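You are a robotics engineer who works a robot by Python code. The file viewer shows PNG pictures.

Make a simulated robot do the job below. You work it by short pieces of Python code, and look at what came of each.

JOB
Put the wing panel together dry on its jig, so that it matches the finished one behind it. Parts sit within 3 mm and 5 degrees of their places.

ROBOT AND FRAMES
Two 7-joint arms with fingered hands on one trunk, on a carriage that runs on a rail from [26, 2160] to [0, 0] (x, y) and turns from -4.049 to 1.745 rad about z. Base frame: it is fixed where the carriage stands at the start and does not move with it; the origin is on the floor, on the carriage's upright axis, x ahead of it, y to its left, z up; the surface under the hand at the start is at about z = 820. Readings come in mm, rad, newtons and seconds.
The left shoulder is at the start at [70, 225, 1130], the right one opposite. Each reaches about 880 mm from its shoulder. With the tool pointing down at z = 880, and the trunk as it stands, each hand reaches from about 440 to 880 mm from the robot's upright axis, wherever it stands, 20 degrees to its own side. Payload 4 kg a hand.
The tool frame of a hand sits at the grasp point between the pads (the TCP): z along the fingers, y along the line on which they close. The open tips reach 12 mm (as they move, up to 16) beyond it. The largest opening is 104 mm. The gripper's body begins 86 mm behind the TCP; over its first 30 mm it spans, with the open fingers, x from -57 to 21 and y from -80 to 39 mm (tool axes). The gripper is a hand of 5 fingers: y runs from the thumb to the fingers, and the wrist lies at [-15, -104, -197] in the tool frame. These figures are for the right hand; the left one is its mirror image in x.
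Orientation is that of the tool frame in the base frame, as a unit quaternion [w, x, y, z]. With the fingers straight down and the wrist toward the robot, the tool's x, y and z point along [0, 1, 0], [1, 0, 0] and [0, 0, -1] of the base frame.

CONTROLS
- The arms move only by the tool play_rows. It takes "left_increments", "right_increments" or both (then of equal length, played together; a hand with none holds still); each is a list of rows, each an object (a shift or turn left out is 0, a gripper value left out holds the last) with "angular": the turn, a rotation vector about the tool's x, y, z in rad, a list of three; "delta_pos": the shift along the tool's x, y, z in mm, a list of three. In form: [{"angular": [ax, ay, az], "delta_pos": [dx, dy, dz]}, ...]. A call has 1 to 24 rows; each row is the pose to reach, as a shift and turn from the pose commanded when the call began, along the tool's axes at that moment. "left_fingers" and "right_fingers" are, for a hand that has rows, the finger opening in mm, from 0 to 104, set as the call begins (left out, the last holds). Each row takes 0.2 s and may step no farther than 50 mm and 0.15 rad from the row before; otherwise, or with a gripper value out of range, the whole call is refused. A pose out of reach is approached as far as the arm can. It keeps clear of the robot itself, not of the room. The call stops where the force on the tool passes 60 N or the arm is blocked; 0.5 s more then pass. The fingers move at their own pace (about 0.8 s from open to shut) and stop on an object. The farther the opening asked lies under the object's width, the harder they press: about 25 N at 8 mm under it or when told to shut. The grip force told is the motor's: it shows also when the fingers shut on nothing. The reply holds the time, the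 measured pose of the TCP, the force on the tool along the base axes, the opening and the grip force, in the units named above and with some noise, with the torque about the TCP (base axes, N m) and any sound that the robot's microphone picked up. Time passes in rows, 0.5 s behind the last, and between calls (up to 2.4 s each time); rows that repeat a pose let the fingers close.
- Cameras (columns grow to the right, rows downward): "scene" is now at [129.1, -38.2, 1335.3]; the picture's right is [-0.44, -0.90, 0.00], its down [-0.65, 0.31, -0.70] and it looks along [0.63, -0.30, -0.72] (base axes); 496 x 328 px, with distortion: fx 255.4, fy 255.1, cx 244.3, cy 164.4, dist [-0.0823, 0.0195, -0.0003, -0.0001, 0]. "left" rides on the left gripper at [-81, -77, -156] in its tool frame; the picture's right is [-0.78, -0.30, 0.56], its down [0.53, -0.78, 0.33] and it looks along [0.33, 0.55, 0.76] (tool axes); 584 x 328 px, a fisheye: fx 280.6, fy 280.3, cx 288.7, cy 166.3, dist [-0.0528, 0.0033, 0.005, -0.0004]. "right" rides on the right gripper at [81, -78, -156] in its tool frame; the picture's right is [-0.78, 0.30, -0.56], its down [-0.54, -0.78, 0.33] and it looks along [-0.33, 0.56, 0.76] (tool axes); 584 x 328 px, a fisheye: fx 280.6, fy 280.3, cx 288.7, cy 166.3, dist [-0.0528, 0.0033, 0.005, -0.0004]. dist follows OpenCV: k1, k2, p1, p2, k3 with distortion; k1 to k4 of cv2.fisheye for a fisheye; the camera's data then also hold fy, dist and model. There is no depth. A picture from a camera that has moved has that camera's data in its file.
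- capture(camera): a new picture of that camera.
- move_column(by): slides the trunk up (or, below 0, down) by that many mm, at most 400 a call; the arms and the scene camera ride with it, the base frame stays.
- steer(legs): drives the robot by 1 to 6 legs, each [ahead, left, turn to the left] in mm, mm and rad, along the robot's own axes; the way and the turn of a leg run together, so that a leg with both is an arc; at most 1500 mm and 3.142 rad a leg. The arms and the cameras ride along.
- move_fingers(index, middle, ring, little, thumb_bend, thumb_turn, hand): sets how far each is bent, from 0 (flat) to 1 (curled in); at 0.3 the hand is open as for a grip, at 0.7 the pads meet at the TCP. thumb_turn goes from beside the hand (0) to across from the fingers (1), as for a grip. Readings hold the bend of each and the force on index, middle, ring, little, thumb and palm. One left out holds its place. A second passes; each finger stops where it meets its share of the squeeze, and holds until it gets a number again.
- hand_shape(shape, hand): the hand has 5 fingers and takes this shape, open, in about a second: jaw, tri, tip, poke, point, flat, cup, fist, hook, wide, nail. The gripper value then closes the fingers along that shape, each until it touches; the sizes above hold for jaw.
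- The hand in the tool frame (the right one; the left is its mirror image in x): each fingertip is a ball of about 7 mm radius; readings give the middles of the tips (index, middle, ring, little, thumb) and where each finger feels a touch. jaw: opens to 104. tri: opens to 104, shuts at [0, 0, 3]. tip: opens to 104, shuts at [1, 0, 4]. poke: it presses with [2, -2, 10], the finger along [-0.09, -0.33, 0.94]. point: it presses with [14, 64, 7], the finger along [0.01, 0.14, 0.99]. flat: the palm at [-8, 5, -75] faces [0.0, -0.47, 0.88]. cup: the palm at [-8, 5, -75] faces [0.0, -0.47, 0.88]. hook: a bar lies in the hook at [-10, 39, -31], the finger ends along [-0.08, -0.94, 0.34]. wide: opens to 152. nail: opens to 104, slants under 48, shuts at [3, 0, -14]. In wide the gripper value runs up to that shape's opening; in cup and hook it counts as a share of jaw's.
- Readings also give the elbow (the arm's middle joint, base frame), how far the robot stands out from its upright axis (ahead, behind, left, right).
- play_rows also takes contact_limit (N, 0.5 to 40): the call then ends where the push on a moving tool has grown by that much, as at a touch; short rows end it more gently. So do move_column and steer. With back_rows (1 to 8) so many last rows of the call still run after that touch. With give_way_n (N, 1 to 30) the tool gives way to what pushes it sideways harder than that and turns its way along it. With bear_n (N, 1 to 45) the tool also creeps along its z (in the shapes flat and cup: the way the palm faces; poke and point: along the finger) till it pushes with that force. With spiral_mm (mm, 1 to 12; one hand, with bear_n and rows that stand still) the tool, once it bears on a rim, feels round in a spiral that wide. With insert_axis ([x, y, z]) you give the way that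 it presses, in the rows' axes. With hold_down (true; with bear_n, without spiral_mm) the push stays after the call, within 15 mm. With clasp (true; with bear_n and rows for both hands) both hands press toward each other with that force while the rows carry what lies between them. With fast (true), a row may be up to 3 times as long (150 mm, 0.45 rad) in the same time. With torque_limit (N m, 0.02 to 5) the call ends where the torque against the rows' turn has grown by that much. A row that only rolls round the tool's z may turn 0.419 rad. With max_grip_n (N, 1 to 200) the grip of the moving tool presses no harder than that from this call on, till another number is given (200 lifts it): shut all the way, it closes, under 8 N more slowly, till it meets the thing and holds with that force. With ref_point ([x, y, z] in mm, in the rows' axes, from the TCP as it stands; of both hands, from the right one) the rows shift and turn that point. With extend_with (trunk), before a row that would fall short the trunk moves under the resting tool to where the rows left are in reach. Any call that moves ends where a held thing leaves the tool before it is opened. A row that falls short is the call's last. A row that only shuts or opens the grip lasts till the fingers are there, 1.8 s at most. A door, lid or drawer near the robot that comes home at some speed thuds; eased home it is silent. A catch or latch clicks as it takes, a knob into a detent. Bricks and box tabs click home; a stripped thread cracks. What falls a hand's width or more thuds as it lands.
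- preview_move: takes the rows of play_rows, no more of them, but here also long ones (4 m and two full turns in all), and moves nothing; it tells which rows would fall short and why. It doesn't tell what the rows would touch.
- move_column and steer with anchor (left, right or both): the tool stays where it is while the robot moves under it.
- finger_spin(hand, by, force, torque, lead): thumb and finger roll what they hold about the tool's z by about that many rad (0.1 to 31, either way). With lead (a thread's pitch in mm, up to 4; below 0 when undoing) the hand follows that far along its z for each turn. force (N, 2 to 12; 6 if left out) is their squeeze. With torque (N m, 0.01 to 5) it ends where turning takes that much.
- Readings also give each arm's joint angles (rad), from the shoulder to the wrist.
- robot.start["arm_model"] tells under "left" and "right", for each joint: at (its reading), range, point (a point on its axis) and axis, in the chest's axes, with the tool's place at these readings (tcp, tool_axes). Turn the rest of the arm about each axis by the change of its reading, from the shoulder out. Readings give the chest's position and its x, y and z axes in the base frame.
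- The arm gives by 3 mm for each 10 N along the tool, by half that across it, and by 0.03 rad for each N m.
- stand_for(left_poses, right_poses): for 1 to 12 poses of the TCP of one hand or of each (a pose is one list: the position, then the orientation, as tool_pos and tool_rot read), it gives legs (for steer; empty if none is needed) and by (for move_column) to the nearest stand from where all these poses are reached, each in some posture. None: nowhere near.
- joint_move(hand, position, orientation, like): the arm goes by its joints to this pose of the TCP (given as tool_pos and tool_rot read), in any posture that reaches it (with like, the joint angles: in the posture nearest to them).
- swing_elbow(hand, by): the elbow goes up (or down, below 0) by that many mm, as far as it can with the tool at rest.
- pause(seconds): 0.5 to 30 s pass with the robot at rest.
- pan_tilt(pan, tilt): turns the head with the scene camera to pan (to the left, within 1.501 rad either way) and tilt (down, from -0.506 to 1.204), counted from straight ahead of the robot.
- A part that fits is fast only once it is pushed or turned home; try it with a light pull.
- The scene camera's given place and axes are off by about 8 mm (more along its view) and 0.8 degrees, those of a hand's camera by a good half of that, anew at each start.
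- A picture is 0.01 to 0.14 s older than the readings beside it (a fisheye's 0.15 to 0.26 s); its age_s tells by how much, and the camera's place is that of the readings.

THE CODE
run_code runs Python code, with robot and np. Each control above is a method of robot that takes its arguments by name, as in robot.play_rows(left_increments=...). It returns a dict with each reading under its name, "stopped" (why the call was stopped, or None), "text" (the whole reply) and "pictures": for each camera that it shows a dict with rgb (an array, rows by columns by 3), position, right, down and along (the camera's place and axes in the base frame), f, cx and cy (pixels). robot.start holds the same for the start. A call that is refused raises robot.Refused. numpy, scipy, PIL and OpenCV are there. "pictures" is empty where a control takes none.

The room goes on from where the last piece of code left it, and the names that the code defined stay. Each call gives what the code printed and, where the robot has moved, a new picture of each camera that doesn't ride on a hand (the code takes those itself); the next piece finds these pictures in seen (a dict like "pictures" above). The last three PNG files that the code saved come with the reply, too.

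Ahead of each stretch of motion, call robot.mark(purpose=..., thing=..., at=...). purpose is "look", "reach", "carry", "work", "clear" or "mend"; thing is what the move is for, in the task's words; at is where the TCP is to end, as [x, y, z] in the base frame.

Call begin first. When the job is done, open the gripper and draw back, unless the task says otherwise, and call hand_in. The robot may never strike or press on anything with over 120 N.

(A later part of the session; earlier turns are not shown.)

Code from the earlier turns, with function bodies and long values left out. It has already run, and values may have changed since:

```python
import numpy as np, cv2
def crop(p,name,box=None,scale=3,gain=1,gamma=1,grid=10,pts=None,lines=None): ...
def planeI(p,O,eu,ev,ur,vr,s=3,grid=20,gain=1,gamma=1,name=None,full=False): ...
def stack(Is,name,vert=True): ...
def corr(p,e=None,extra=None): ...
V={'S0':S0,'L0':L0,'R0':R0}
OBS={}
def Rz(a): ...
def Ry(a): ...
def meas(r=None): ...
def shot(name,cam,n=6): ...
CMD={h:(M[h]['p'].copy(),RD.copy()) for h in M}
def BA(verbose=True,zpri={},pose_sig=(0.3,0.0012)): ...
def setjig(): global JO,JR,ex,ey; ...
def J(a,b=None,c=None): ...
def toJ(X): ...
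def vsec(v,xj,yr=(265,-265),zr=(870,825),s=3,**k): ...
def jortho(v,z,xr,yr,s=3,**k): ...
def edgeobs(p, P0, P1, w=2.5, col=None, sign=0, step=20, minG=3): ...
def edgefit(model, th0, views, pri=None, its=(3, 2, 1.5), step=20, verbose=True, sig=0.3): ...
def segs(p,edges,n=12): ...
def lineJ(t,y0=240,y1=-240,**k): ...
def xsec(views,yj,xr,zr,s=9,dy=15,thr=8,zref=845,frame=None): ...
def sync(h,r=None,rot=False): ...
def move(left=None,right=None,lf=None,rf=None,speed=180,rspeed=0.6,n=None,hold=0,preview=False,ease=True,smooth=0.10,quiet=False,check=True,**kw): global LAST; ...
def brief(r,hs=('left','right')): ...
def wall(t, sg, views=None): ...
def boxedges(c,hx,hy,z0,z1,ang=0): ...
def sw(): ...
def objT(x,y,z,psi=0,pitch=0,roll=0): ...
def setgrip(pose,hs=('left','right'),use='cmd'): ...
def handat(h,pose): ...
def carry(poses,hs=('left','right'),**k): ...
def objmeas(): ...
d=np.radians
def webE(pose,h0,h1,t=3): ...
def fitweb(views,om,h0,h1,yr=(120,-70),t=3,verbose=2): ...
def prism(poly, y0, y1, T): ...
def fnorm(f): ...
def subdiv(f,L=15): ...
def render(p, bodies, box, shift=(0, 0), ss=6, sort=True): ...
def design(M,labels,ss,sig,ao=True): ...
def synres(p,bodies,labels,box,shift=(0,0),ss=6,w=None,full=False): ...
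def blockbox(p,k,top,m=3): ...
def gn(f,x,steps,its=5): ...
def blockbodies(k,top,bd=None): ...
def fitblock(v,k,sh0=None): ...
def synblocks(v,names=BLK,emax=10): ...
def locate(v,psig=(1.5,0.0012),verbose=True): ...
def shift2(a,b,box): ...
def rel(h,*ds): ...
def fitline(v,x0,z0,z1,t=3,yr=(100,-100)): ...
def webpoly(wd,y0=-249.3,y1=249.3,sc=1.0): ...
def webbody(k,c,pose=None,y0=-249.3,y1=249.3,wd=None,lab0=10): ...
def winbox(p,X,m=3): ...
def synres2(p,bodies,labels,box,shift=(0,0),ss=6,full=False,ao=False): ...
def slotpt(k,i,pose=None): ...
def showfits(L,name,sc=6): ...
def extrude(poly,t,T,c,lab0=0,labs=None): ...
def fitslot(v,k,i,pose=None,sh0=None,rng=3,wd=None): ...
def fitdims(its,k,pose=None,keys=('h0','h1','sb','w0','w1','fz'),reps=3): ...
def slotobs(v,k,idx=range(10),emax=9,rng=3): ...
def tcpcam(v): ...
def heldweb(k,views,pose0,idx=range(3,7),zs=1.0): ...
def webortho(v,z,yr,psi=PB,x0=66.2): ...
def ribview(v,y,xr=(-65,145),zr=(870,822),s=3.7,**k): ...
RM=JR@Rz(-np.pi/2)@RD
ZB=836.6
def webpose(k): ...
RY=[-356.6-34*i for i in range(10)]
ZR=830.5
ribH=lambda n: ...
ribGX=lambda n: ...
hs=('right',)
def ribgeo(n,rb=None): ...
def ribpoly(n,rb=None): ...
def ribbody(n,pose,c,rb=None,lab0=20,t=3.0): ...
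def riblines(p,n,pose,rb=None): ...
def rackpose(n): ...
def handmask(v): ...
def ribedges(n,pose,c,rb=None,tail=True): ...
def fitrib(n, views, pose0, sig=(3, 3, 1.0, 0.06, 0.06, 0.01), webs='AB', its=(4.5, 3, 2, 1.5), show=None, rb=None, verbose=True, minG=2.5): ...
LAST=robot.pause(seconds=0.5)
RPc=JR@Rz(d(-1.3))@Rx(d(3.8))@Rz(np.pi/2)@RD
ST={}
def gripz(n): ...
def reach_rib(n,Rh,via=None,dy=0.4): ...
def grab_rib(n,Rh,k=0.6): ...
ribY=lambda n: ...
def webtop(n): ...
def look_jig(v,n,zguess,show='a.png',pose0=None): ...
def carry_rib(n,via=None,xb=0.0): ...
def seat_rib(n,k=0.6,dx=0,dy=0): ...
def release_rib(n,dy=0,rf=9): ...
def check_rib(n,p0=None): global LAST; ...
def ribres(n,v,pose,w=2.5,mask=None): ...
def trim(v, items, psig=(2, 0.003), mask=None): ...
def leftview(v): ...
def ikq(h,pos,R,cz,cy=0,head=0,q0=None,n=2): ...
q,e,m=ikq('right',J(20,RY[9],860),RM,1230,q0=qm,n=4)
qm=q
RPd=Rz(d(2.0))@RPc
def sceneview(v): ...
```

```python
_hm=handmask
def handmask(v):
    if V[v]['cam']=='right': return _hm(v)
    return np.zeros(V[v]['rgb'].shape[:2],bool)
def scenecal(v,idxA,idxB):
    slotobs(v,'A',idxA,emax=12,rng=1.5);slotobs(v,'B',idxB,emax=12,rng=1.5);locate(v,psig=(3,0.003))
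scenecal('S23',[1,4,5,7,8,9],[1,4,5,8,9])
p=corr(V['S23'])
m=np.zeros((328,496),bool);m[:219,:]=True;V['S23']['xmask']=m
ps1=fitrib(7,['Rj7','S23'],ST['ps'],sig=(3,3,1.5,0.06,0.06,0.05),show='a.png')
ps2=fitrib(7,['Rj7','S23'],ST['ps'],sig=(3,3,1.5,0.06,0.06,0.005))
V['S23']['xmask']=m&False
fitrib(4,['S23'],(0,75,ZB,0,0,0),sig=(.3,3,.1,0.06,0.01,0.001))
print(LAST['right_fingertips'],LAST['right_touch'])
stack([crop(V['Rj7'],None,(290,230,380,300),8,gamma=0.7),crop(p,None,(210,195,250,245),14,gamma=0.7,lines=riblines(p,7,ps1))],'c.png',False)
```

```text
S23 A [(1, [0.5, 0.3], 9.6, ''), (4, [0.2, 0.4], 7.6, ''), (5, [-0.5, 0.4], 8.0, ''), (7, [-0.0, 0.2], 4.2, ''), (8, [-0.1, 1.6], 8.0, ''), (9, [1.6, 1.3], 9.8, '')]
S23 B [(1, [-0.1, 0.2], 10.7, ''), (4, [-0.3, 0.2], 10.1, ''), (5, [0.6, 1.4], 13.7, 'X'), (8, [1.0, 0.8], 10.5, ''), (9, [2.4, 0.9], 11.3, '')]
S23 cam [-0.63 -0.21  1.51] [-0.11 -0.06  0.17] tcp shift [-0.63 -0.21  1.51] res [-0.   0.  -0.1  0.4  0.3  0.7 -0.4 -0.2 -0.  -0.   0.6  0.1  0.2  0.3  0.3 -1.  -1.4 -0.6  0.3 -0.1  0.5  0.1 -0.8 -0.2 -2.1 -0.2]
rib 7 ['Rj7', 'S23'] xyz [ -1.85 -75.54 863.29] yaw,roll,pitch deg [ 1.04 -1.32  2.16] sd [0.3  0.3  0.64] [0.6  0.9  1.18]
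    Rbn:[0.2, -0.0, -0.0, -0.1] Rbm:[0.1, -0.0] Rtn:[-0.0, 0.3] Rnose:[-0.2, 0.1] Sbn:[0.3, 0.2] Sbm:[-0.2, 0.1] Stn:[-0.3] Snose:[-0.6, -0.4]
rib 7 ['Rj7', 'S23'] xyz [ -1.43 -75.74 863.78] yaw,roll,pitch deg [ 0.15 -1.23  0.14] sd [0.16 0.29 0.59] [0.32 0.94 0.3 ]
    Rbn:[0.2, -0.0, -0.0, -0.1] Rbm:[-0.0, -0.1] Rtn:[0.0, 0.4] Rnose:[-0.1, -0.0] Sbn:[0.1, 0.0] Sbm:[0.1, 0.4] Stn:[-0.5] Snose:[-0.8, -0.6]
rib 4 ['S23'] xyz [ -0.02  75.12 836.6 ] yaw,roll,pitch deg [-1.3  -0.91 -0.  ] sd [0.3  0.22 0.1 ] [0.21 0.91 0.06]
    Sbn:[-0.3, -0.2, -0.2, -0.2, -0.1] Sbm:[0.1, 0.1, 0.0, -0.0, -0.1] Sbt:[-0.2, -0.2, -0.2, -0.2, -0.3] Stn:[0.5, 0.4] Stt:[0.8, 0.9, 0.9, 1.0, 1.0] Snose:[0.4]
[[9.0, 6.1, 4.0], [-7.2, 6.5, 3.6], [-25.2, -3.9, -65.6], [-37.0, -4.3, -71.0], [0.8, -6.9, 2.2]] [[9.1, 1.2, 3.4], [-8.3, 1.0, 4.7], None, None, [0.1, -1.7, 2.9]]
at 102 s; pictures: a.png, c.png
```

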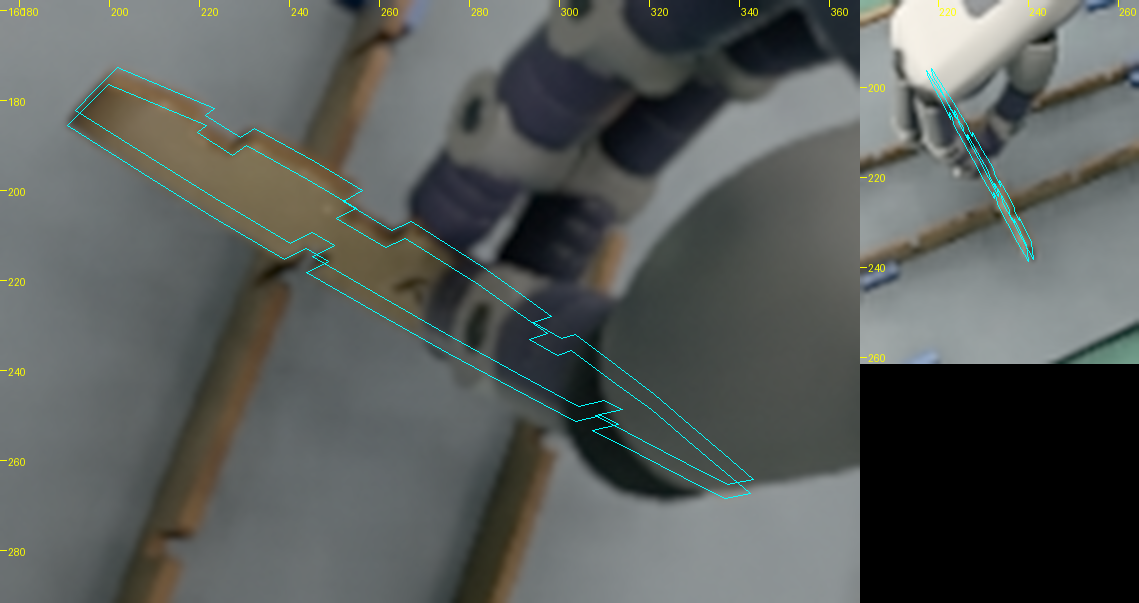

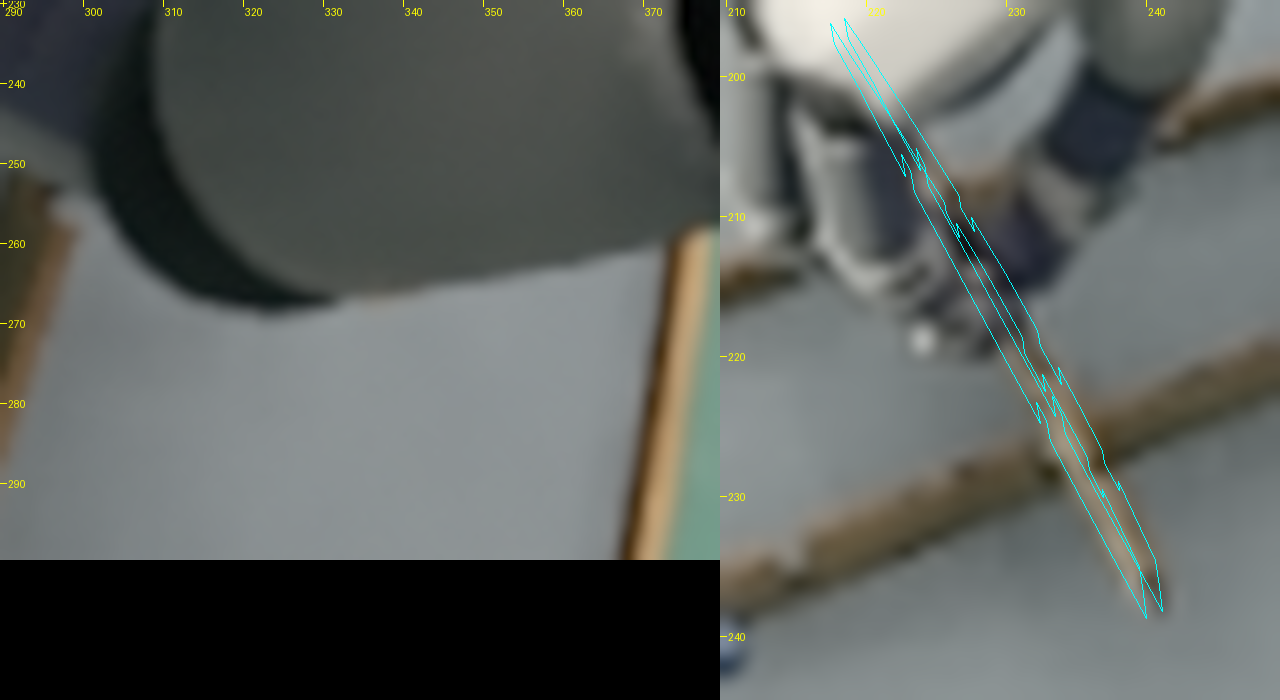

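```python
ST['ps']=np.array([-1.25,-74.8,861.8,d(0.4),d(-1.6),0])
ps=seat_rib(7,k=0.8)
```

```text
arm error [-0.93  1.75  0.  ]
right J [ 20.61 -73.58 861.1 ] err [-0.7   1.69  2.65] [-0.13 -0.19 -0.09] F [-0.9  0.1  3. ] T [-0.02 -0.05  0.02] gap 0.4 grip 10.0 ff [4.6, 5.4, 0.0, 0.0, 9.9, 0.0]
right J [ 20.7  -73.47 861.1 ] err [-0.6   1.79  2.65] [-0.13 -0.2   0.03] F [-0.4 -0.3  4.1] T [-0.07 -0.03  0.  ] gap 0.4 grip 9.9 ff [4.5, 5.3, 0.1, 0.1, 10.0, 0.1]
Rs7_5 A [(7, [-0.3, -0.1], 3.7, '')]
Rs7_5 B [(7, [-0.8, 0.7], 3.0, '')]
Rs7_5 [('F0', [-0.2, 0.2], 11.1, 0.78, 'X'), ('F1', [-0.1, 0.1], 3.1, 0.97, ''), ('T0', [1.8, -3.7], 15.5, 0.09, 'X'), ('T1', [2.8, -3.7], 13.7, 0.0, 'X')]
Rs7_5 cam [0.18 0.13 0.18] [-0.01 -0.03  0.06] tcp shift [0.15 0.19 0.2 ] res [-0.2  0.3  0.3 -0.5 -0.1  0. ]
rib 7 ['Rs7_5'] xyz [  0.55 -74.45 835.77] yaw,roll,pitch deg [-1.08 -1.67 -0.14] sd [0.24 0.52 0.98] [0.45 0.83 0.57]
    Rbn:[0.1, 0.0, -0.0, 0.0, -0.0] Rbm:[-0.0] Rtn:[-0.4, -0.1] Rt1:[0.4] Rnose:[-0.3, 0.3]
tcp [ 20.74 -73.67 861.63] cmd [ 21.3  -75.27 858.45]
at 105 s; pictures: scene, b.png
```

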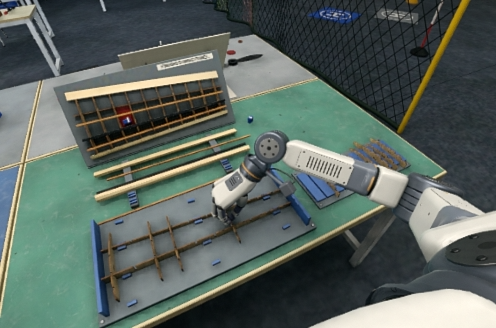

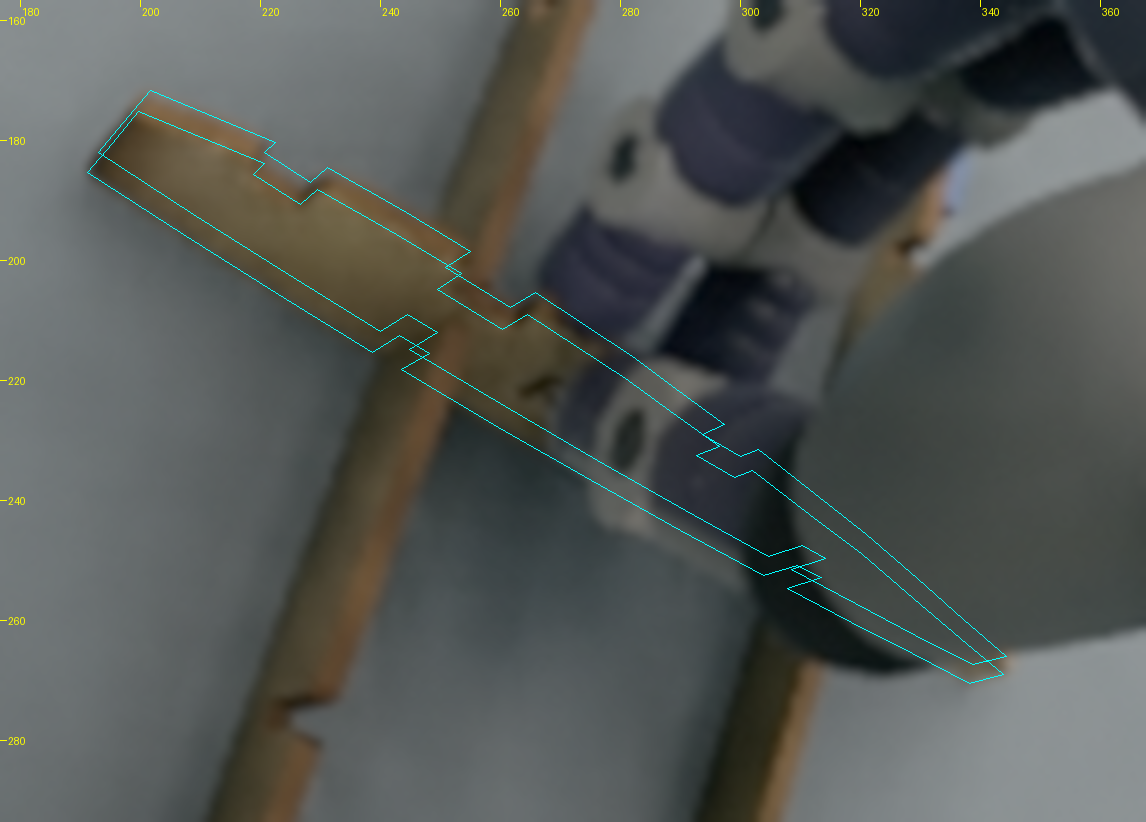

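```python
release_rib(7,0,9)
reach_rib(9,RPd)
```

```text
right J [  19.87 -388.02  873.  ] err [-0.35  2.18  2.86] [ 0.1   0.01 -0.13] F [ 0.1 -0.1 -0.6] T [ 0.01 -0.04  0.03] gap 13.4 grip 0.0 ff [0.0, 0.0, 0.0, 0.1, 0.0, 0.1]
rib 9 ['Rh9'] xyz [   3.02 -391.78  830.49] yaw,roll,pitch deg [-0.06  0.76  0.01] sd [0.23 0.2  0.3 ] [0.2  0.75 0.17]
    Rbn:[0.1] Rbm:[0.1, 0.1, 0.1] Rbt:[-0.0, -0.2] Rtn:[-0.3] Rt1:[-0.2] Rt2:[0.1] Rnose:[0.0]
tcp [  19.81 -388.83  871.98] suggested shift [ 1.63 -2.55  0.  ]
at 108 s; pictures: scene, a.png
```

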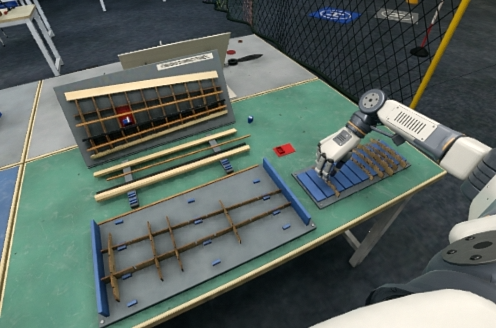

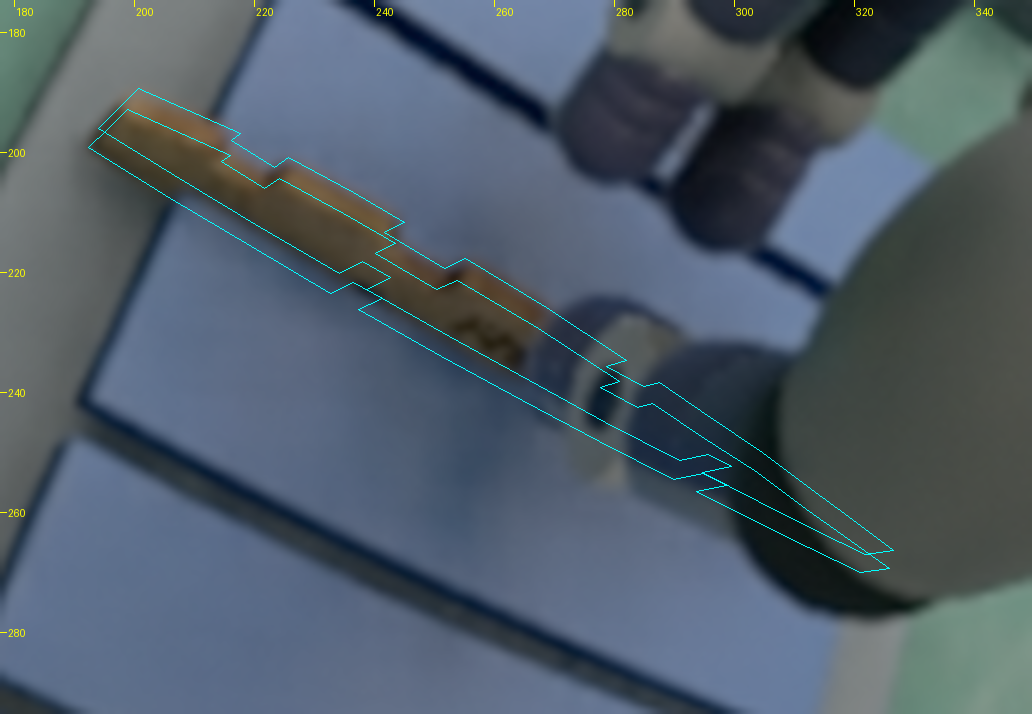

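```python
dd=np.array([-0.5,1.3,1.7]);CMD['right']=(CMD['right'][0]+JR@dd,CMD['right'][1]);ST['off']=ST['off']+dd*[1,1,0]
if grab_rib(9,RPd,k=0.8):
    carry_rib(9)
    p=sceneview('S24');L=riblines(p,9,ST['ps'])+riblines(p,7,(0,-75,ZB,0,0,0))
    uv=np.concatenate(L);b=(*(uv.min(0).astype(int)-8),*(uv.max(0).astype(int)+8))
    stack([crop(p,None,b,8,gamma=0.8,lines=L),crop(p,None,b,8,gamma=0.8)],'c.png',False)
    print(LAST['right_fingertips'],LAST['right_touch'])
```

```text
right J [  20.01 -390.61  853.1 ] err [-1.12  0.58 -0.04] [-0.02  0.01 -0.13] F [-0.2 -0.3 -0.5] T [ 0.01 -0.03 -0.02] gap 13.4 grip 0.0 ff [0.1, 0.0, 0.0, 0.0, 0.0, 0.0]
right J [  20.01 -390.31  853.4 ] err [-1.12  0.88  0.26] [-0.02  0.01 -0.13] F [-0.5  0.2  0.2] T [-0.01 -0.04 -0.02] gap 0.7 grip 9.5 ff [4.2, 5.1, 0.0, 0.1, 9.1, 0.0]
rib 9 ['Rg9'] xyz [   2.18 -390.18  830.36] yaw,roll,pitch deg [ 0.19  2.83 -0.01] sd [0.29 0.73 1.45] [0.36 0.89 0.17]
    Rbn:[-0.1] Rbm:[0.1, 0.1, 0.0] Rbt:[-0.0] Rtn:[-0.2] Rt1:[-0.1] Rt2:[-0.1] Rnose:[0.0]
in hand 17.76242052514275 22.816743022511787 tcp [  19.95 -391.13  853.41] cmd [  21.13 -391.2   853.14]
right J [  17.41 -174.53  879.1 ] err [-0.35  0.07 -1.12] [-0.02  0.01 -0.13] F [-0.4  0.3 -0.6] T [0.   0.03 0.02] gap 0.1 grip 9.8 ff [4.2, 5.0, 0.0, 0.1, 9.1, 0.0]
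Rj9 A [(9, [1.6, -2.9], 3.4, '')]
Rj9 B [(9, [-0.4, -0.2], 3.4, '')]
Rj9 [('F1', [-0.1, 0.2], 2.7, 0.91, ''), ('F2', [0.9, -0.2], 2.6, 0.86, ''), ('T0', [0.7, 0.2], 14.7, 0.44, 'X'), ('T1', [-4.5, 4.4], 7.2, 0.0, 'X'), ('T2', [-0.6, -0.1], 3.3, 0.72, '')]
Rj9 cam [-0.56 -0.69  0.91] [-0.   -0.05  0.01] tcp shift [-0.43 -0.69  0.98] res [-1.3  2.3  0.3 -0.4  0.2  0.2 -0.1 -0.   0.2 -0.4]
rib 9 ['Rj9'] xyz [  -0.44 -174.41  856.35] yaw,roll,pitch deg [-2.15  2.06  0.02] sd [0.27 0.52 0.98] [0.52 1.33 0.57]
    Rbn:[0.1, -0.1, -0.0] Rbm:[0.0] Rtn:[-0.1] Rnose:[0.0]
tcp [  17.99 -174.42  879.19] cmd [  17.76 -174.6   880.22]
S24 [('F0', [0.0, -0.1], 16.0, 0.86, ''), ('F1', [-0.1, -0.0], 4.0, 0.81, ''), ('F2', [-0.1, -0.1], 3.4, 0.95, '')]
[[7.8, 5.5, 3.2], [-9.4, 4.9, 3.8], [-25.6, -4.3, -65.5], [-36.8, -4.4, -71.1], [-0.6, -8.2, 2.6]] [[7.9, 0.9, 2.6], [-9.3, 0.5, 4.6], None, None, [0.3, -3.4, 2.3]]
at 113 s; pictures: scene, a.png, c.png
```

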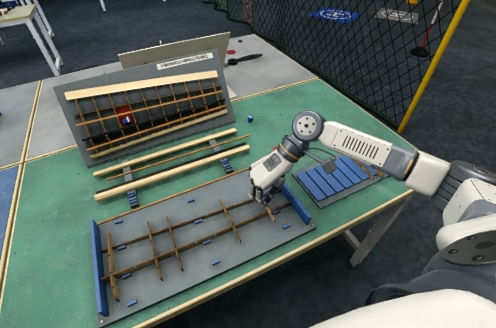

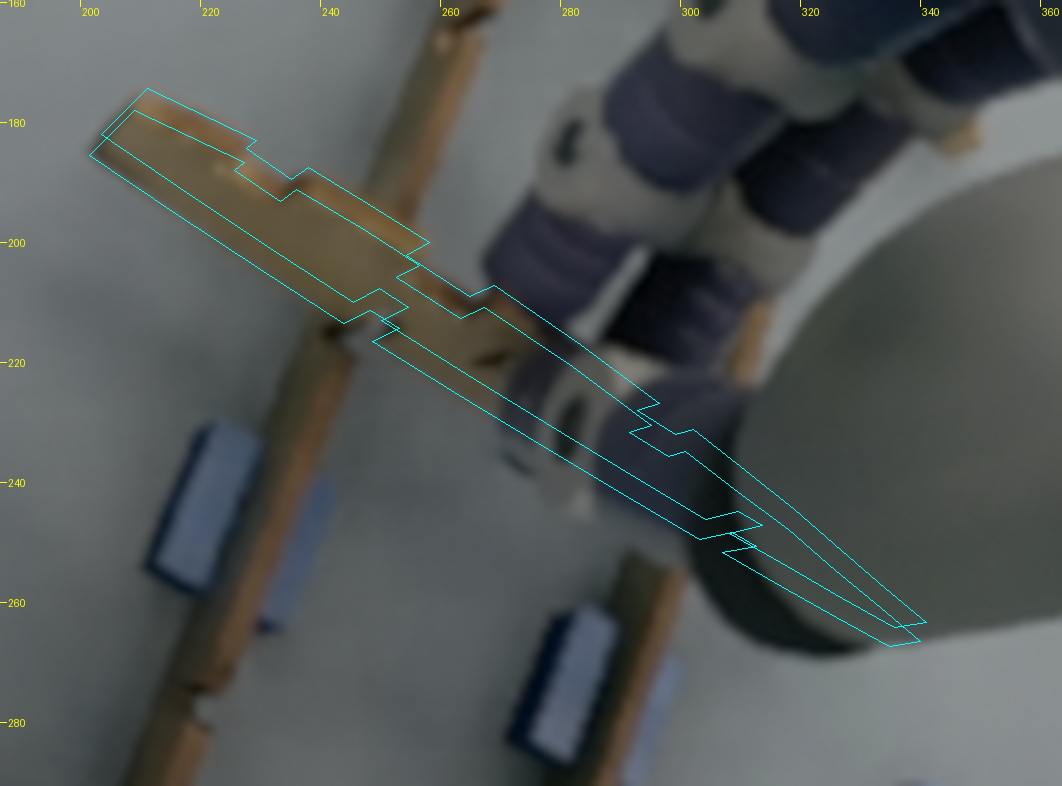

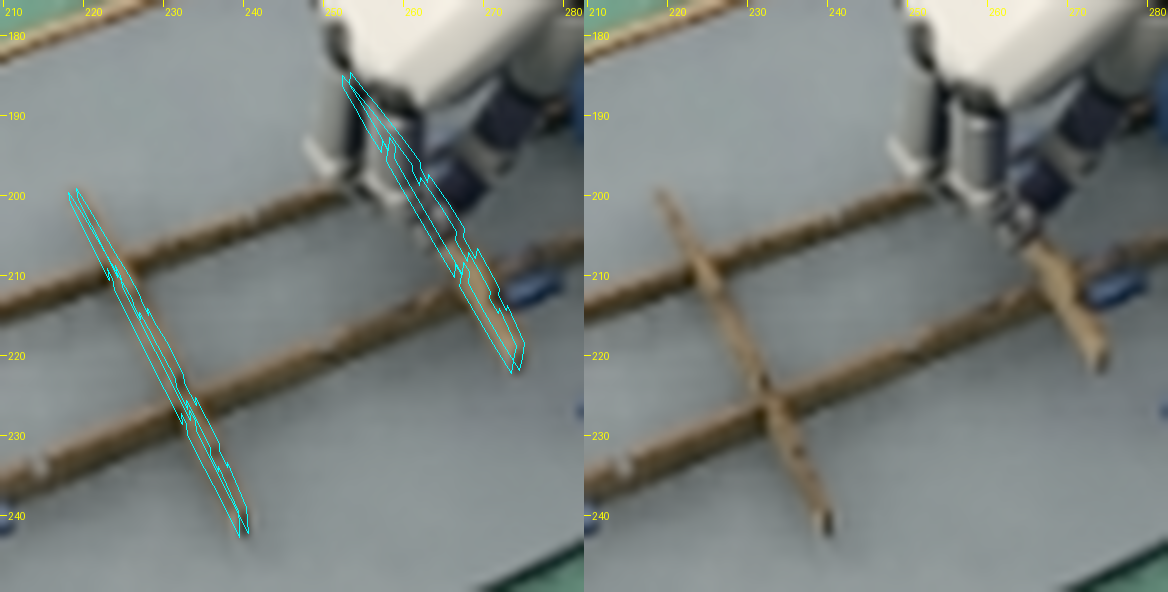

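```python
_re=ribedges
def ribedges(n,pose,c,rb=None,tail=True):
    E=_re(n,pose,c,rb,tail)
    for e in E:
        if e['tag'] in('bn','bm','bt','tn','t1','t2'): e['step']=4
    return E
v='Rj9';f=fitslot(v,'A',9,sh0=(0,0));print(f['s'],f['e'])
OBS.pop((v,'A_9'));locate(v)
print(toJ(tcpcam(v)[0]))
ps=fitrib(9,[v],ST['ps'],sig=(3,3,1.0,0.06,0.06,0.005),webs='',show='a.png')
showfits([(v,f)],'b.png')
```

```text
[ 0.56 -1.12] 3.3118513502362967
Rj9 cam [-0.38 -0.41  0.79] [-0.02 -0.05  0.02] tcp shift [-0.29 -0.42  0.83] res [ 0.1 -0.2  0.2  0.2 -0.4  0.1  0.1 -0.2]
[  18.14 -174.16  879.04]
rib 9 ['Rj9'] xyz [  -0.28 -174.25  856.38] yaw,roll,pitch deg [-2.11  1.39  0.02] sd [0.25 0.5  0.98] [0.3  0.62 0.29]
    Rbn:[0.2, 0.0, -0.1, 0.0, -0.0, -0.1, 0.1] Rbm:[-0.0, -0.0, -0.0] Rtn:[-0.4, -0.3] Rt1:[0.0, 0.3] Rt2:[0.3] Rnose:[0.0]
at 113 s; pictures: a.png, b.png
```

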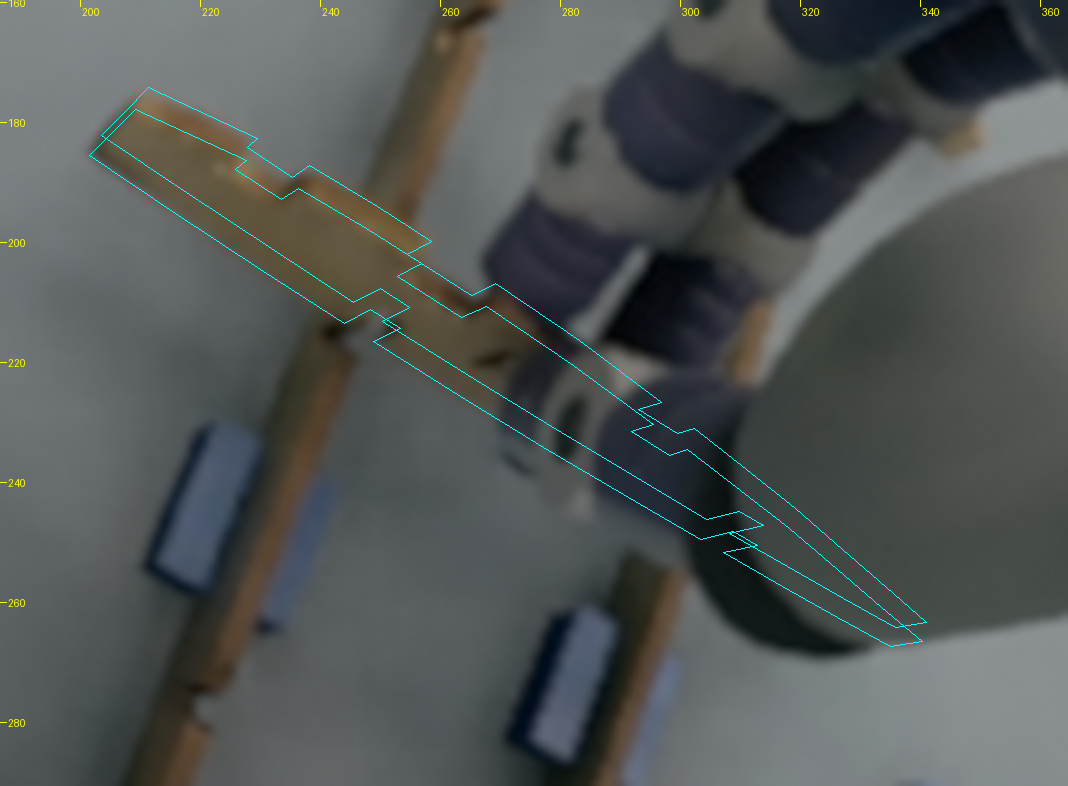

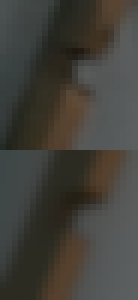

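```python
ST['ps']=np.array([-0.3,-174.25,856.4,d(-1.7),d(1.4),0]);ST['t']=toJ(tcpcam('Rj9')[0])
ps=seat_rib(9,k=1.0)
```

```text
arm error [ 0.37  0.44 -0.  ]
right J [  16.89 -173.34  859.5 ] err [-1.17  0.89  1.09] [ 0.12 -0.09  0.  ] F [-0.3 -0.8  2.9] T [0.01 0.04 0.01] gap 0.1 grip 10.1 ff [4.3, 5.2, 0.0, 0.0, 9.7, 0.0]
right J [  16.89 -173.24  859.5 ] err [-1.17  0.99  1.09] [ 0.12 -0.09  0.  ] F [-0.3  0.   2.9] T [-0.02 -0.02  0.  ] gap 0.1 grip 10.2 ff [4.3, 5.2, 0.1, 0.0, 9.7, 0.0]
Rs9_6 A [(9, [0.4, -0.7], 2.4, '')]
Rs9_6 B [(9, [-0.7, -0.2], 3.0, '')]
Rs9_6 [('F1', [-0.1, 0.7], 3.4, 0.86, ''), ('F2', [1.1, 0.2], 2.8, 0.87, ''), ('T0', [0.7, 0.3], 15.6, 0.5, 'X'), ('T1', [-4.4, -5.0], 3.6, 0.0, 'X'), ('T2', [-0.6, 0.1], 3.1, 0.71, '')]
Rs9_6 cam [-0.56 -0.58  1.17] [ 0.   -0.02  0.04] tcp shift [-0.56 -0.52  1.2 ] res [-0.2  0.3  0.4 -0.2  0.2  0.1 -0.3  0.  -0.  -0.3]
rib 9 ['Rs9_6'] xyz [  -0.55 -174.81  836.23] yaw,roll,pitch deg [-0.63  0.56  0.01] sd [0.27 0.49 0.99] [0.44 0.71 0.57]
    Rbn:[0.3, -0.0, -0.2, -0.0, 0.1, 0.0, 0.0] Rbm:[-0.1] Rtn:[-0.6, -0.3] Rt1:[0.3, 0.3] Rnose:[0.0]
tcp [  16.95 -173.94  859.09] cmd [  18.06 -174.23  858.41]
at 115 s; pictures: scene, b.png
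```

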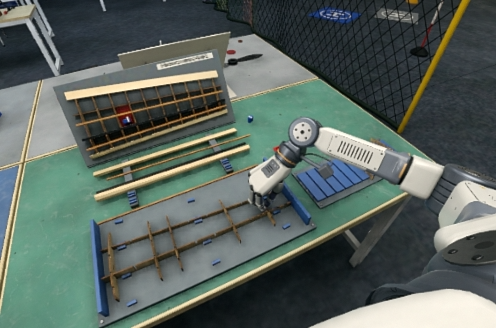

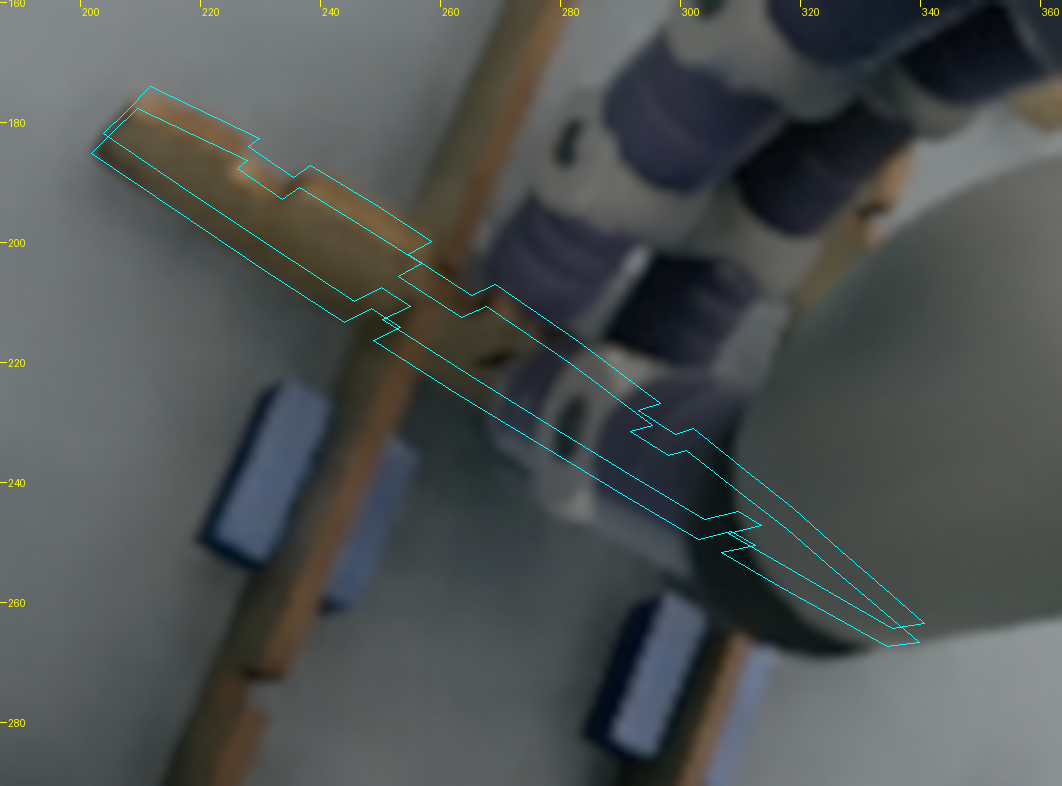

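```python
p=sceneview('S25');t=ST['t2']
I1=planeI(p,J(t[0],t[1],t[2]),JR@[0,1,0],[0,0,1],(50,-70),(70,-25),s=7,grid=10,gamma=0.7,full=True)
p=corr(V['S23']);t=toJ(tcpcam('Rj7')[0])
I2=planeI(p,J(t[0],t[1],t[2]),JR@[0,1,0],[0,0,1],(50,-70),(70,-25),s=7,grid=10,gamma=0.7,full=True)
stack([I1,I2],'a.png',False)
print(toJ(p['position']))
```

```text
S25 [('F0', [0.0, -0.0], 16.1, 0.85, ''), ('F1', [-0.1, 0.0], 4.1, 0.82, ''), ('F2', [-0.1, -0.0], 3.6, 0.97, '')]
[-317.46   33.27 1433.17]
at 115 s; pictures: a.png
```

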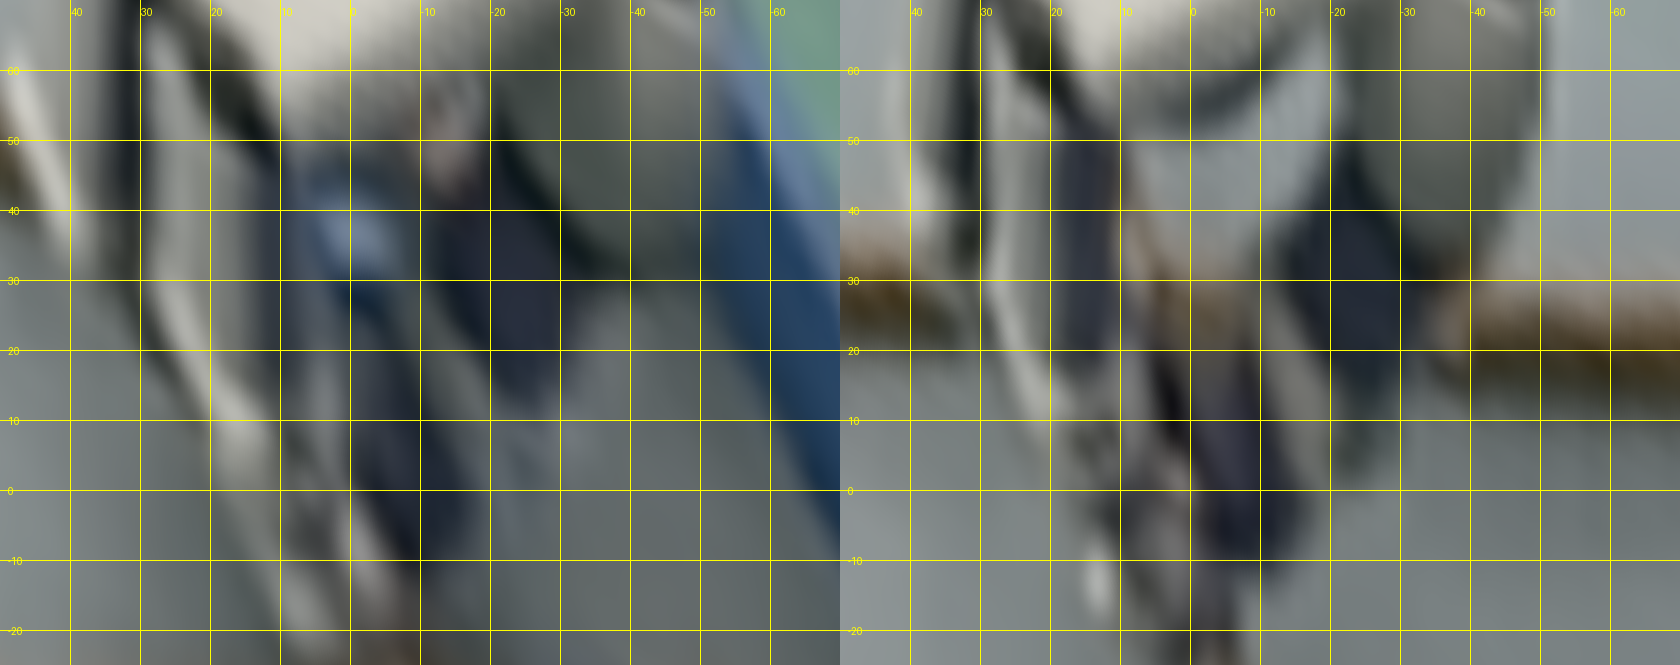

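```python
Is=[]
for v in('Rj9','Rh9'):
    p=corr(V[v]);t,Rt=tcpcam(v)
    Is.append(planeI(p,t+Rt@[7,0,0],Rt[:,1],-Rt[:,2],(30,-50),(45,-25),s=9,grid=10,gamma=0.6,full=True))
stack(Is,'a.png',False)
```

```text
at 115 s; pictures: a.png
```

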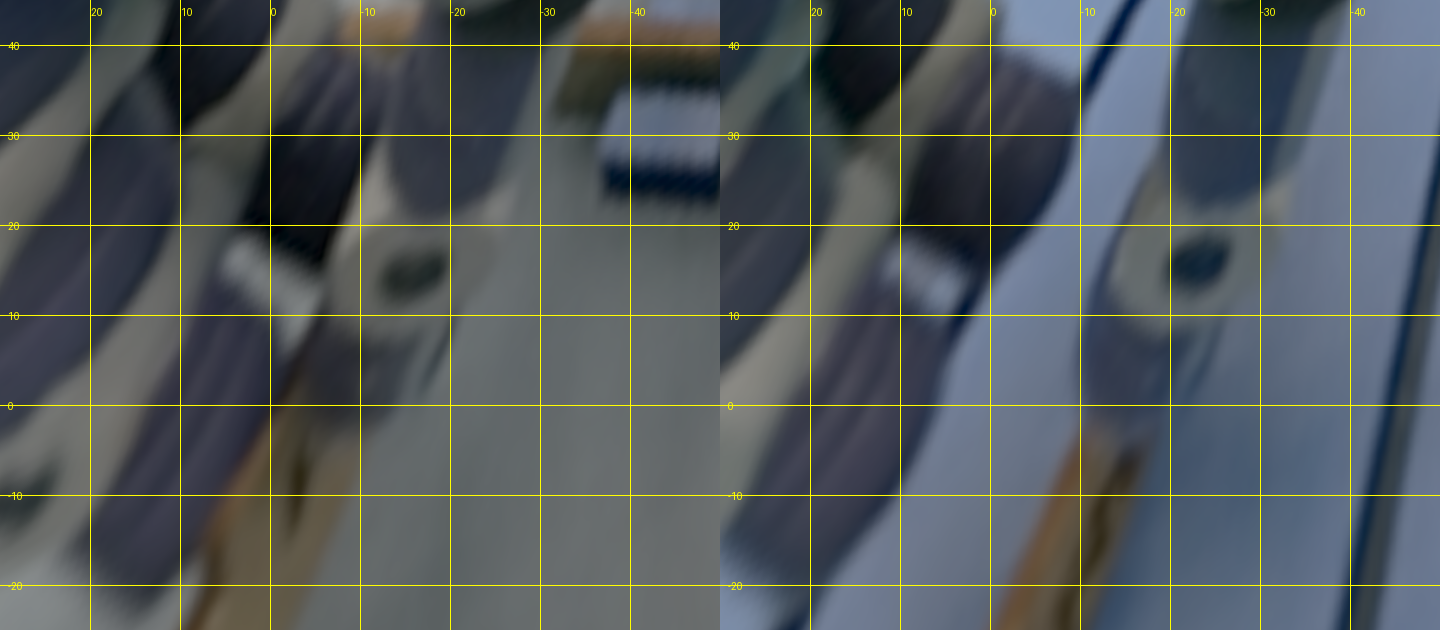

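```python
release_rib(9,0,9)
c=toJ(CMD['right'][0]);R0_=CMD['right'][1]
reach_rib(10,RPd,via=[(J(c[0],c[1]-2,890),R0_),(J(c[0],c[1]-45,902),R0_),(J(20,RY[5]+60,898),RPd)])
```

```text
right J [  20.31 -527.22  870.4 ] err [ 0.81 -1.02  1.43] [ 0.21  0.   -0.02] F [ 0.1 -0.2  1. ] T [0.03 0.01 0.02] gap 12.9 grip 0.0 ff [0.0, 0.1, 0.1, 0.0, 0.0, 0.0]
rib 10 ['Rh10'] xyz [   1.54 -526.98  830.48] yaw,roll,pitch deg [-0.02  0.88  0.  ] sd [0.23 0.2  0.3 ] [0.19 0.73 0.17]
    Rbn:[-0.0, -0.2] Rbm:[0.2, 0.3, 0.2, 0.2] Rbt:[-0.2, -0.2] Rtn:[-0.2, -0.2] Rt1:[-0.2] Rt2:[-0.3] Rnose:[0.0]
tcp [  18.16 -526.51  869.46] suggested shift [ 1.08 -0.07  0.  ]
at 119 s; pictures: scene, a.png
```

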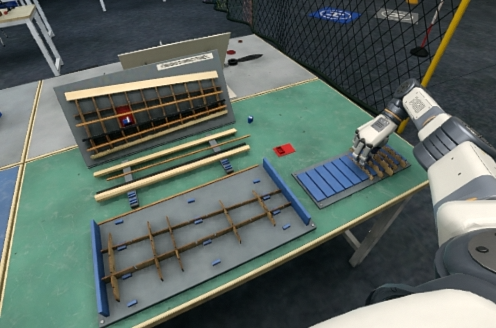

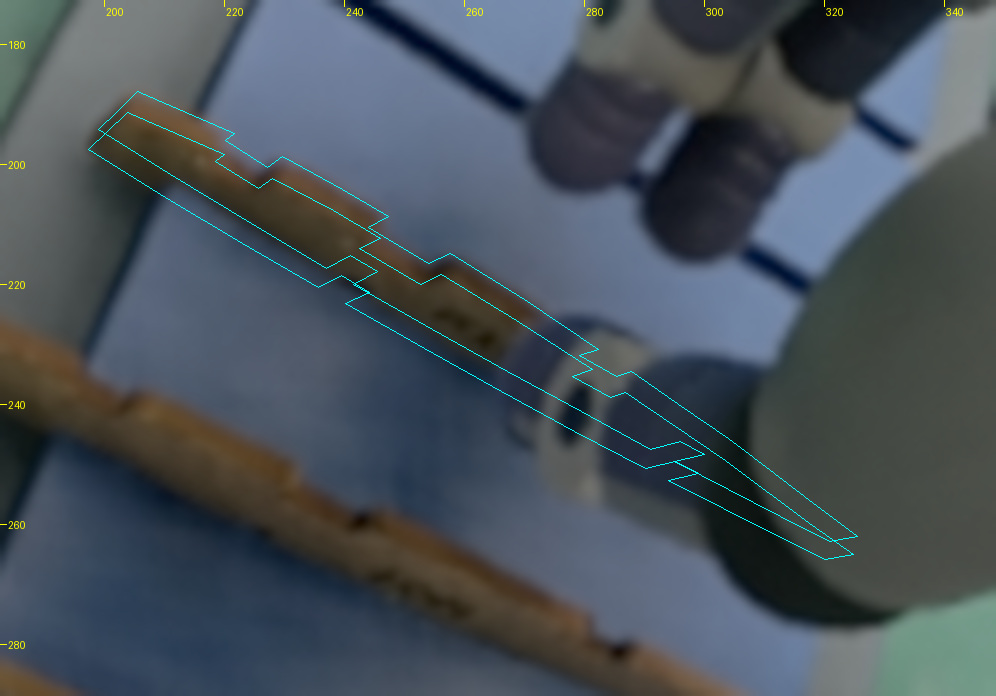

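```python
def carry_rib(n,via=None,fin=(0,0,0),rackview=True):
    v='Rg%d'%n;ps=fitrib(n,[v],rackpose(n),sig=(3,3,1.5,0.01,0.05,0.003),webs='');t=toJ(tcpcam(v)[0]);c=toJ(CMD['right'][0])
    ST['hx']=t[0]-ps[0];ST['hz']=(t[2]+c[2]+toJ(meas()['right']['p'])[2])/3-ZR;print('in hand',ST['hx'],ST['hz'],'tcp',t,'cmd',c)
    setgrip((c[0]-ST['hx'],c[1]-0.4,c[2]-ST['hz']),hs);y0=c[1]-0.4;x0=c[0]-ST['hx'];Y=ribY(n)
    robot.mark(purpose='carry',thing='rib %d'%n,at=handat('right',(0,Y,ZB))[0].tolist())
    if via is None: via=[(x0,y0,866),(x0,y0+25,884),(0,min(-235,Y-8),884)]+([(0,Y-25,880)] if Y>-200 else [])
    else: via=via(x0,y0)
    carry(via+[(0,Y,webtop(n)+4,*fin)],hs,speed=200,hold=2)
    ps,t=look_jig('Rj%d'%n,n,None);ST['ps']=ps;ST['t']=t
if grab_rib(10,RPd,k=0.8):
    carry_rib(10,via=lambda x0,y0:[(x0,y0,866),(x0,y0+25,886),(0,-245,886),(0,-226,880,d(1),d(-3),0)],fin=(d(1),d(-3),0))
    print(LAST['right_fingertips'],LAST['right_touch'])
    crop(V['Rj10'],'b.png',None,2.5,gamma=0.8,grid=40)
```

```text
right J [  19.89 -525.63  853.2 ] err [-0.48  0.63  1.23] [ 0.1  -0.11 -0.02] F [0.5 1.3 0. ] T [ 0.02  0.02 -0.03] gap 12.9 grip 0.1 ff [0.0, 0.1, 0.0, 0.1, 0.0, 0.0]
right J [  19.49 -525.94  852.8 ] err [-0.87  0.32  0.83] [ 0.1  -0.11 -0.02] F [-0.5  0.8  0.7] T [0.02 0.   0.01] gap 0.0 grip 10.0 ff [4.0, 5.5, 0.0, 0.1, 10.0, 0.0]
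rib 10 ['Rg10'] xyz [   3.01 -526.56  830.91] yaw,roll,pitch deg [-0.89 -1.21  0.03] sd [0.3  0.74 1.47] [0.4  1.03 0.17]
    Rbn:[0.4, 0.3] Rbm:[-0.3, -0.2, -0.2, -0.0, -0.2] Rbt:[0.0] Rtn:[-0.2, 0.1] Rt1:[0.4] Rt2:[0.6] Rnose:[-0.0]
in hand 17.75276700687823 21.74085623676183 tcp [  20.76 -526.08  851.95] cmd [  20.36 -526.26  851.97]
right J [  18.29 -223.52  876.4 ] err [ 0.57 -0.37 -1.5 ] [ 0.35 -0.27 -0.1 ] F [ 0.2  0.3 -0.5] T [ 0.01  0.02 -0.01] gap 0.0 grip 10.8 ff [4.4, 4.8, 0.0, 0.0, 9.3, 0.0]
Rj10 A []
Rj10 B []
Rj10 [('F1', [-0.0, 0.3], 3.4, 0.72, ''), ('F2', [0.8, -0.1], 2.9, 0.8, ''), ('T0', [1.1, 1.4], 15.2, 0.43, 'X'), ('T1', [4.0, -4.9], 5.7, 0.0, 'X'), ('T2', [5.0, -3.0], 10.1, 0.0, 'X')]
Rj10 cam [-0.48 -0.84  0.73] [ 0.01  0.   -0.03] tcp shift [-0.45 -0.85  0.74] res [ 0.1  0.  -0.1 -0. ]
rib 10 ['Rj10'] xyz [   0.56 -226.72  856.05] yaw,roll,pitch deg [-1.04 -1.23  0.02] sd [0.28 0.64 0.99] [1.39 1.41 0.57]
    Rbn:[0.0, -0.1] Rtn:[-0.1, 0.2] Rnose:[-0.0]
tcp [  17.86 -224.54  877.85] cmd [  17.72 -223.15  877.9 ]
[[8.2, 4.7, 3.5], [-9.1, 5.9, 4.1], [-25.1, -4.4, -65.7], [-36.3, -4.8, -70.0], [0.0, -6.5, 3.0]] [[9.3, 1.7, 3.8], [-8.3, 1.2, 3.6], None, None, [-0.2, -1.9, 4.4]]
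at 125 s; pictures: scene, a.png, b.png
```

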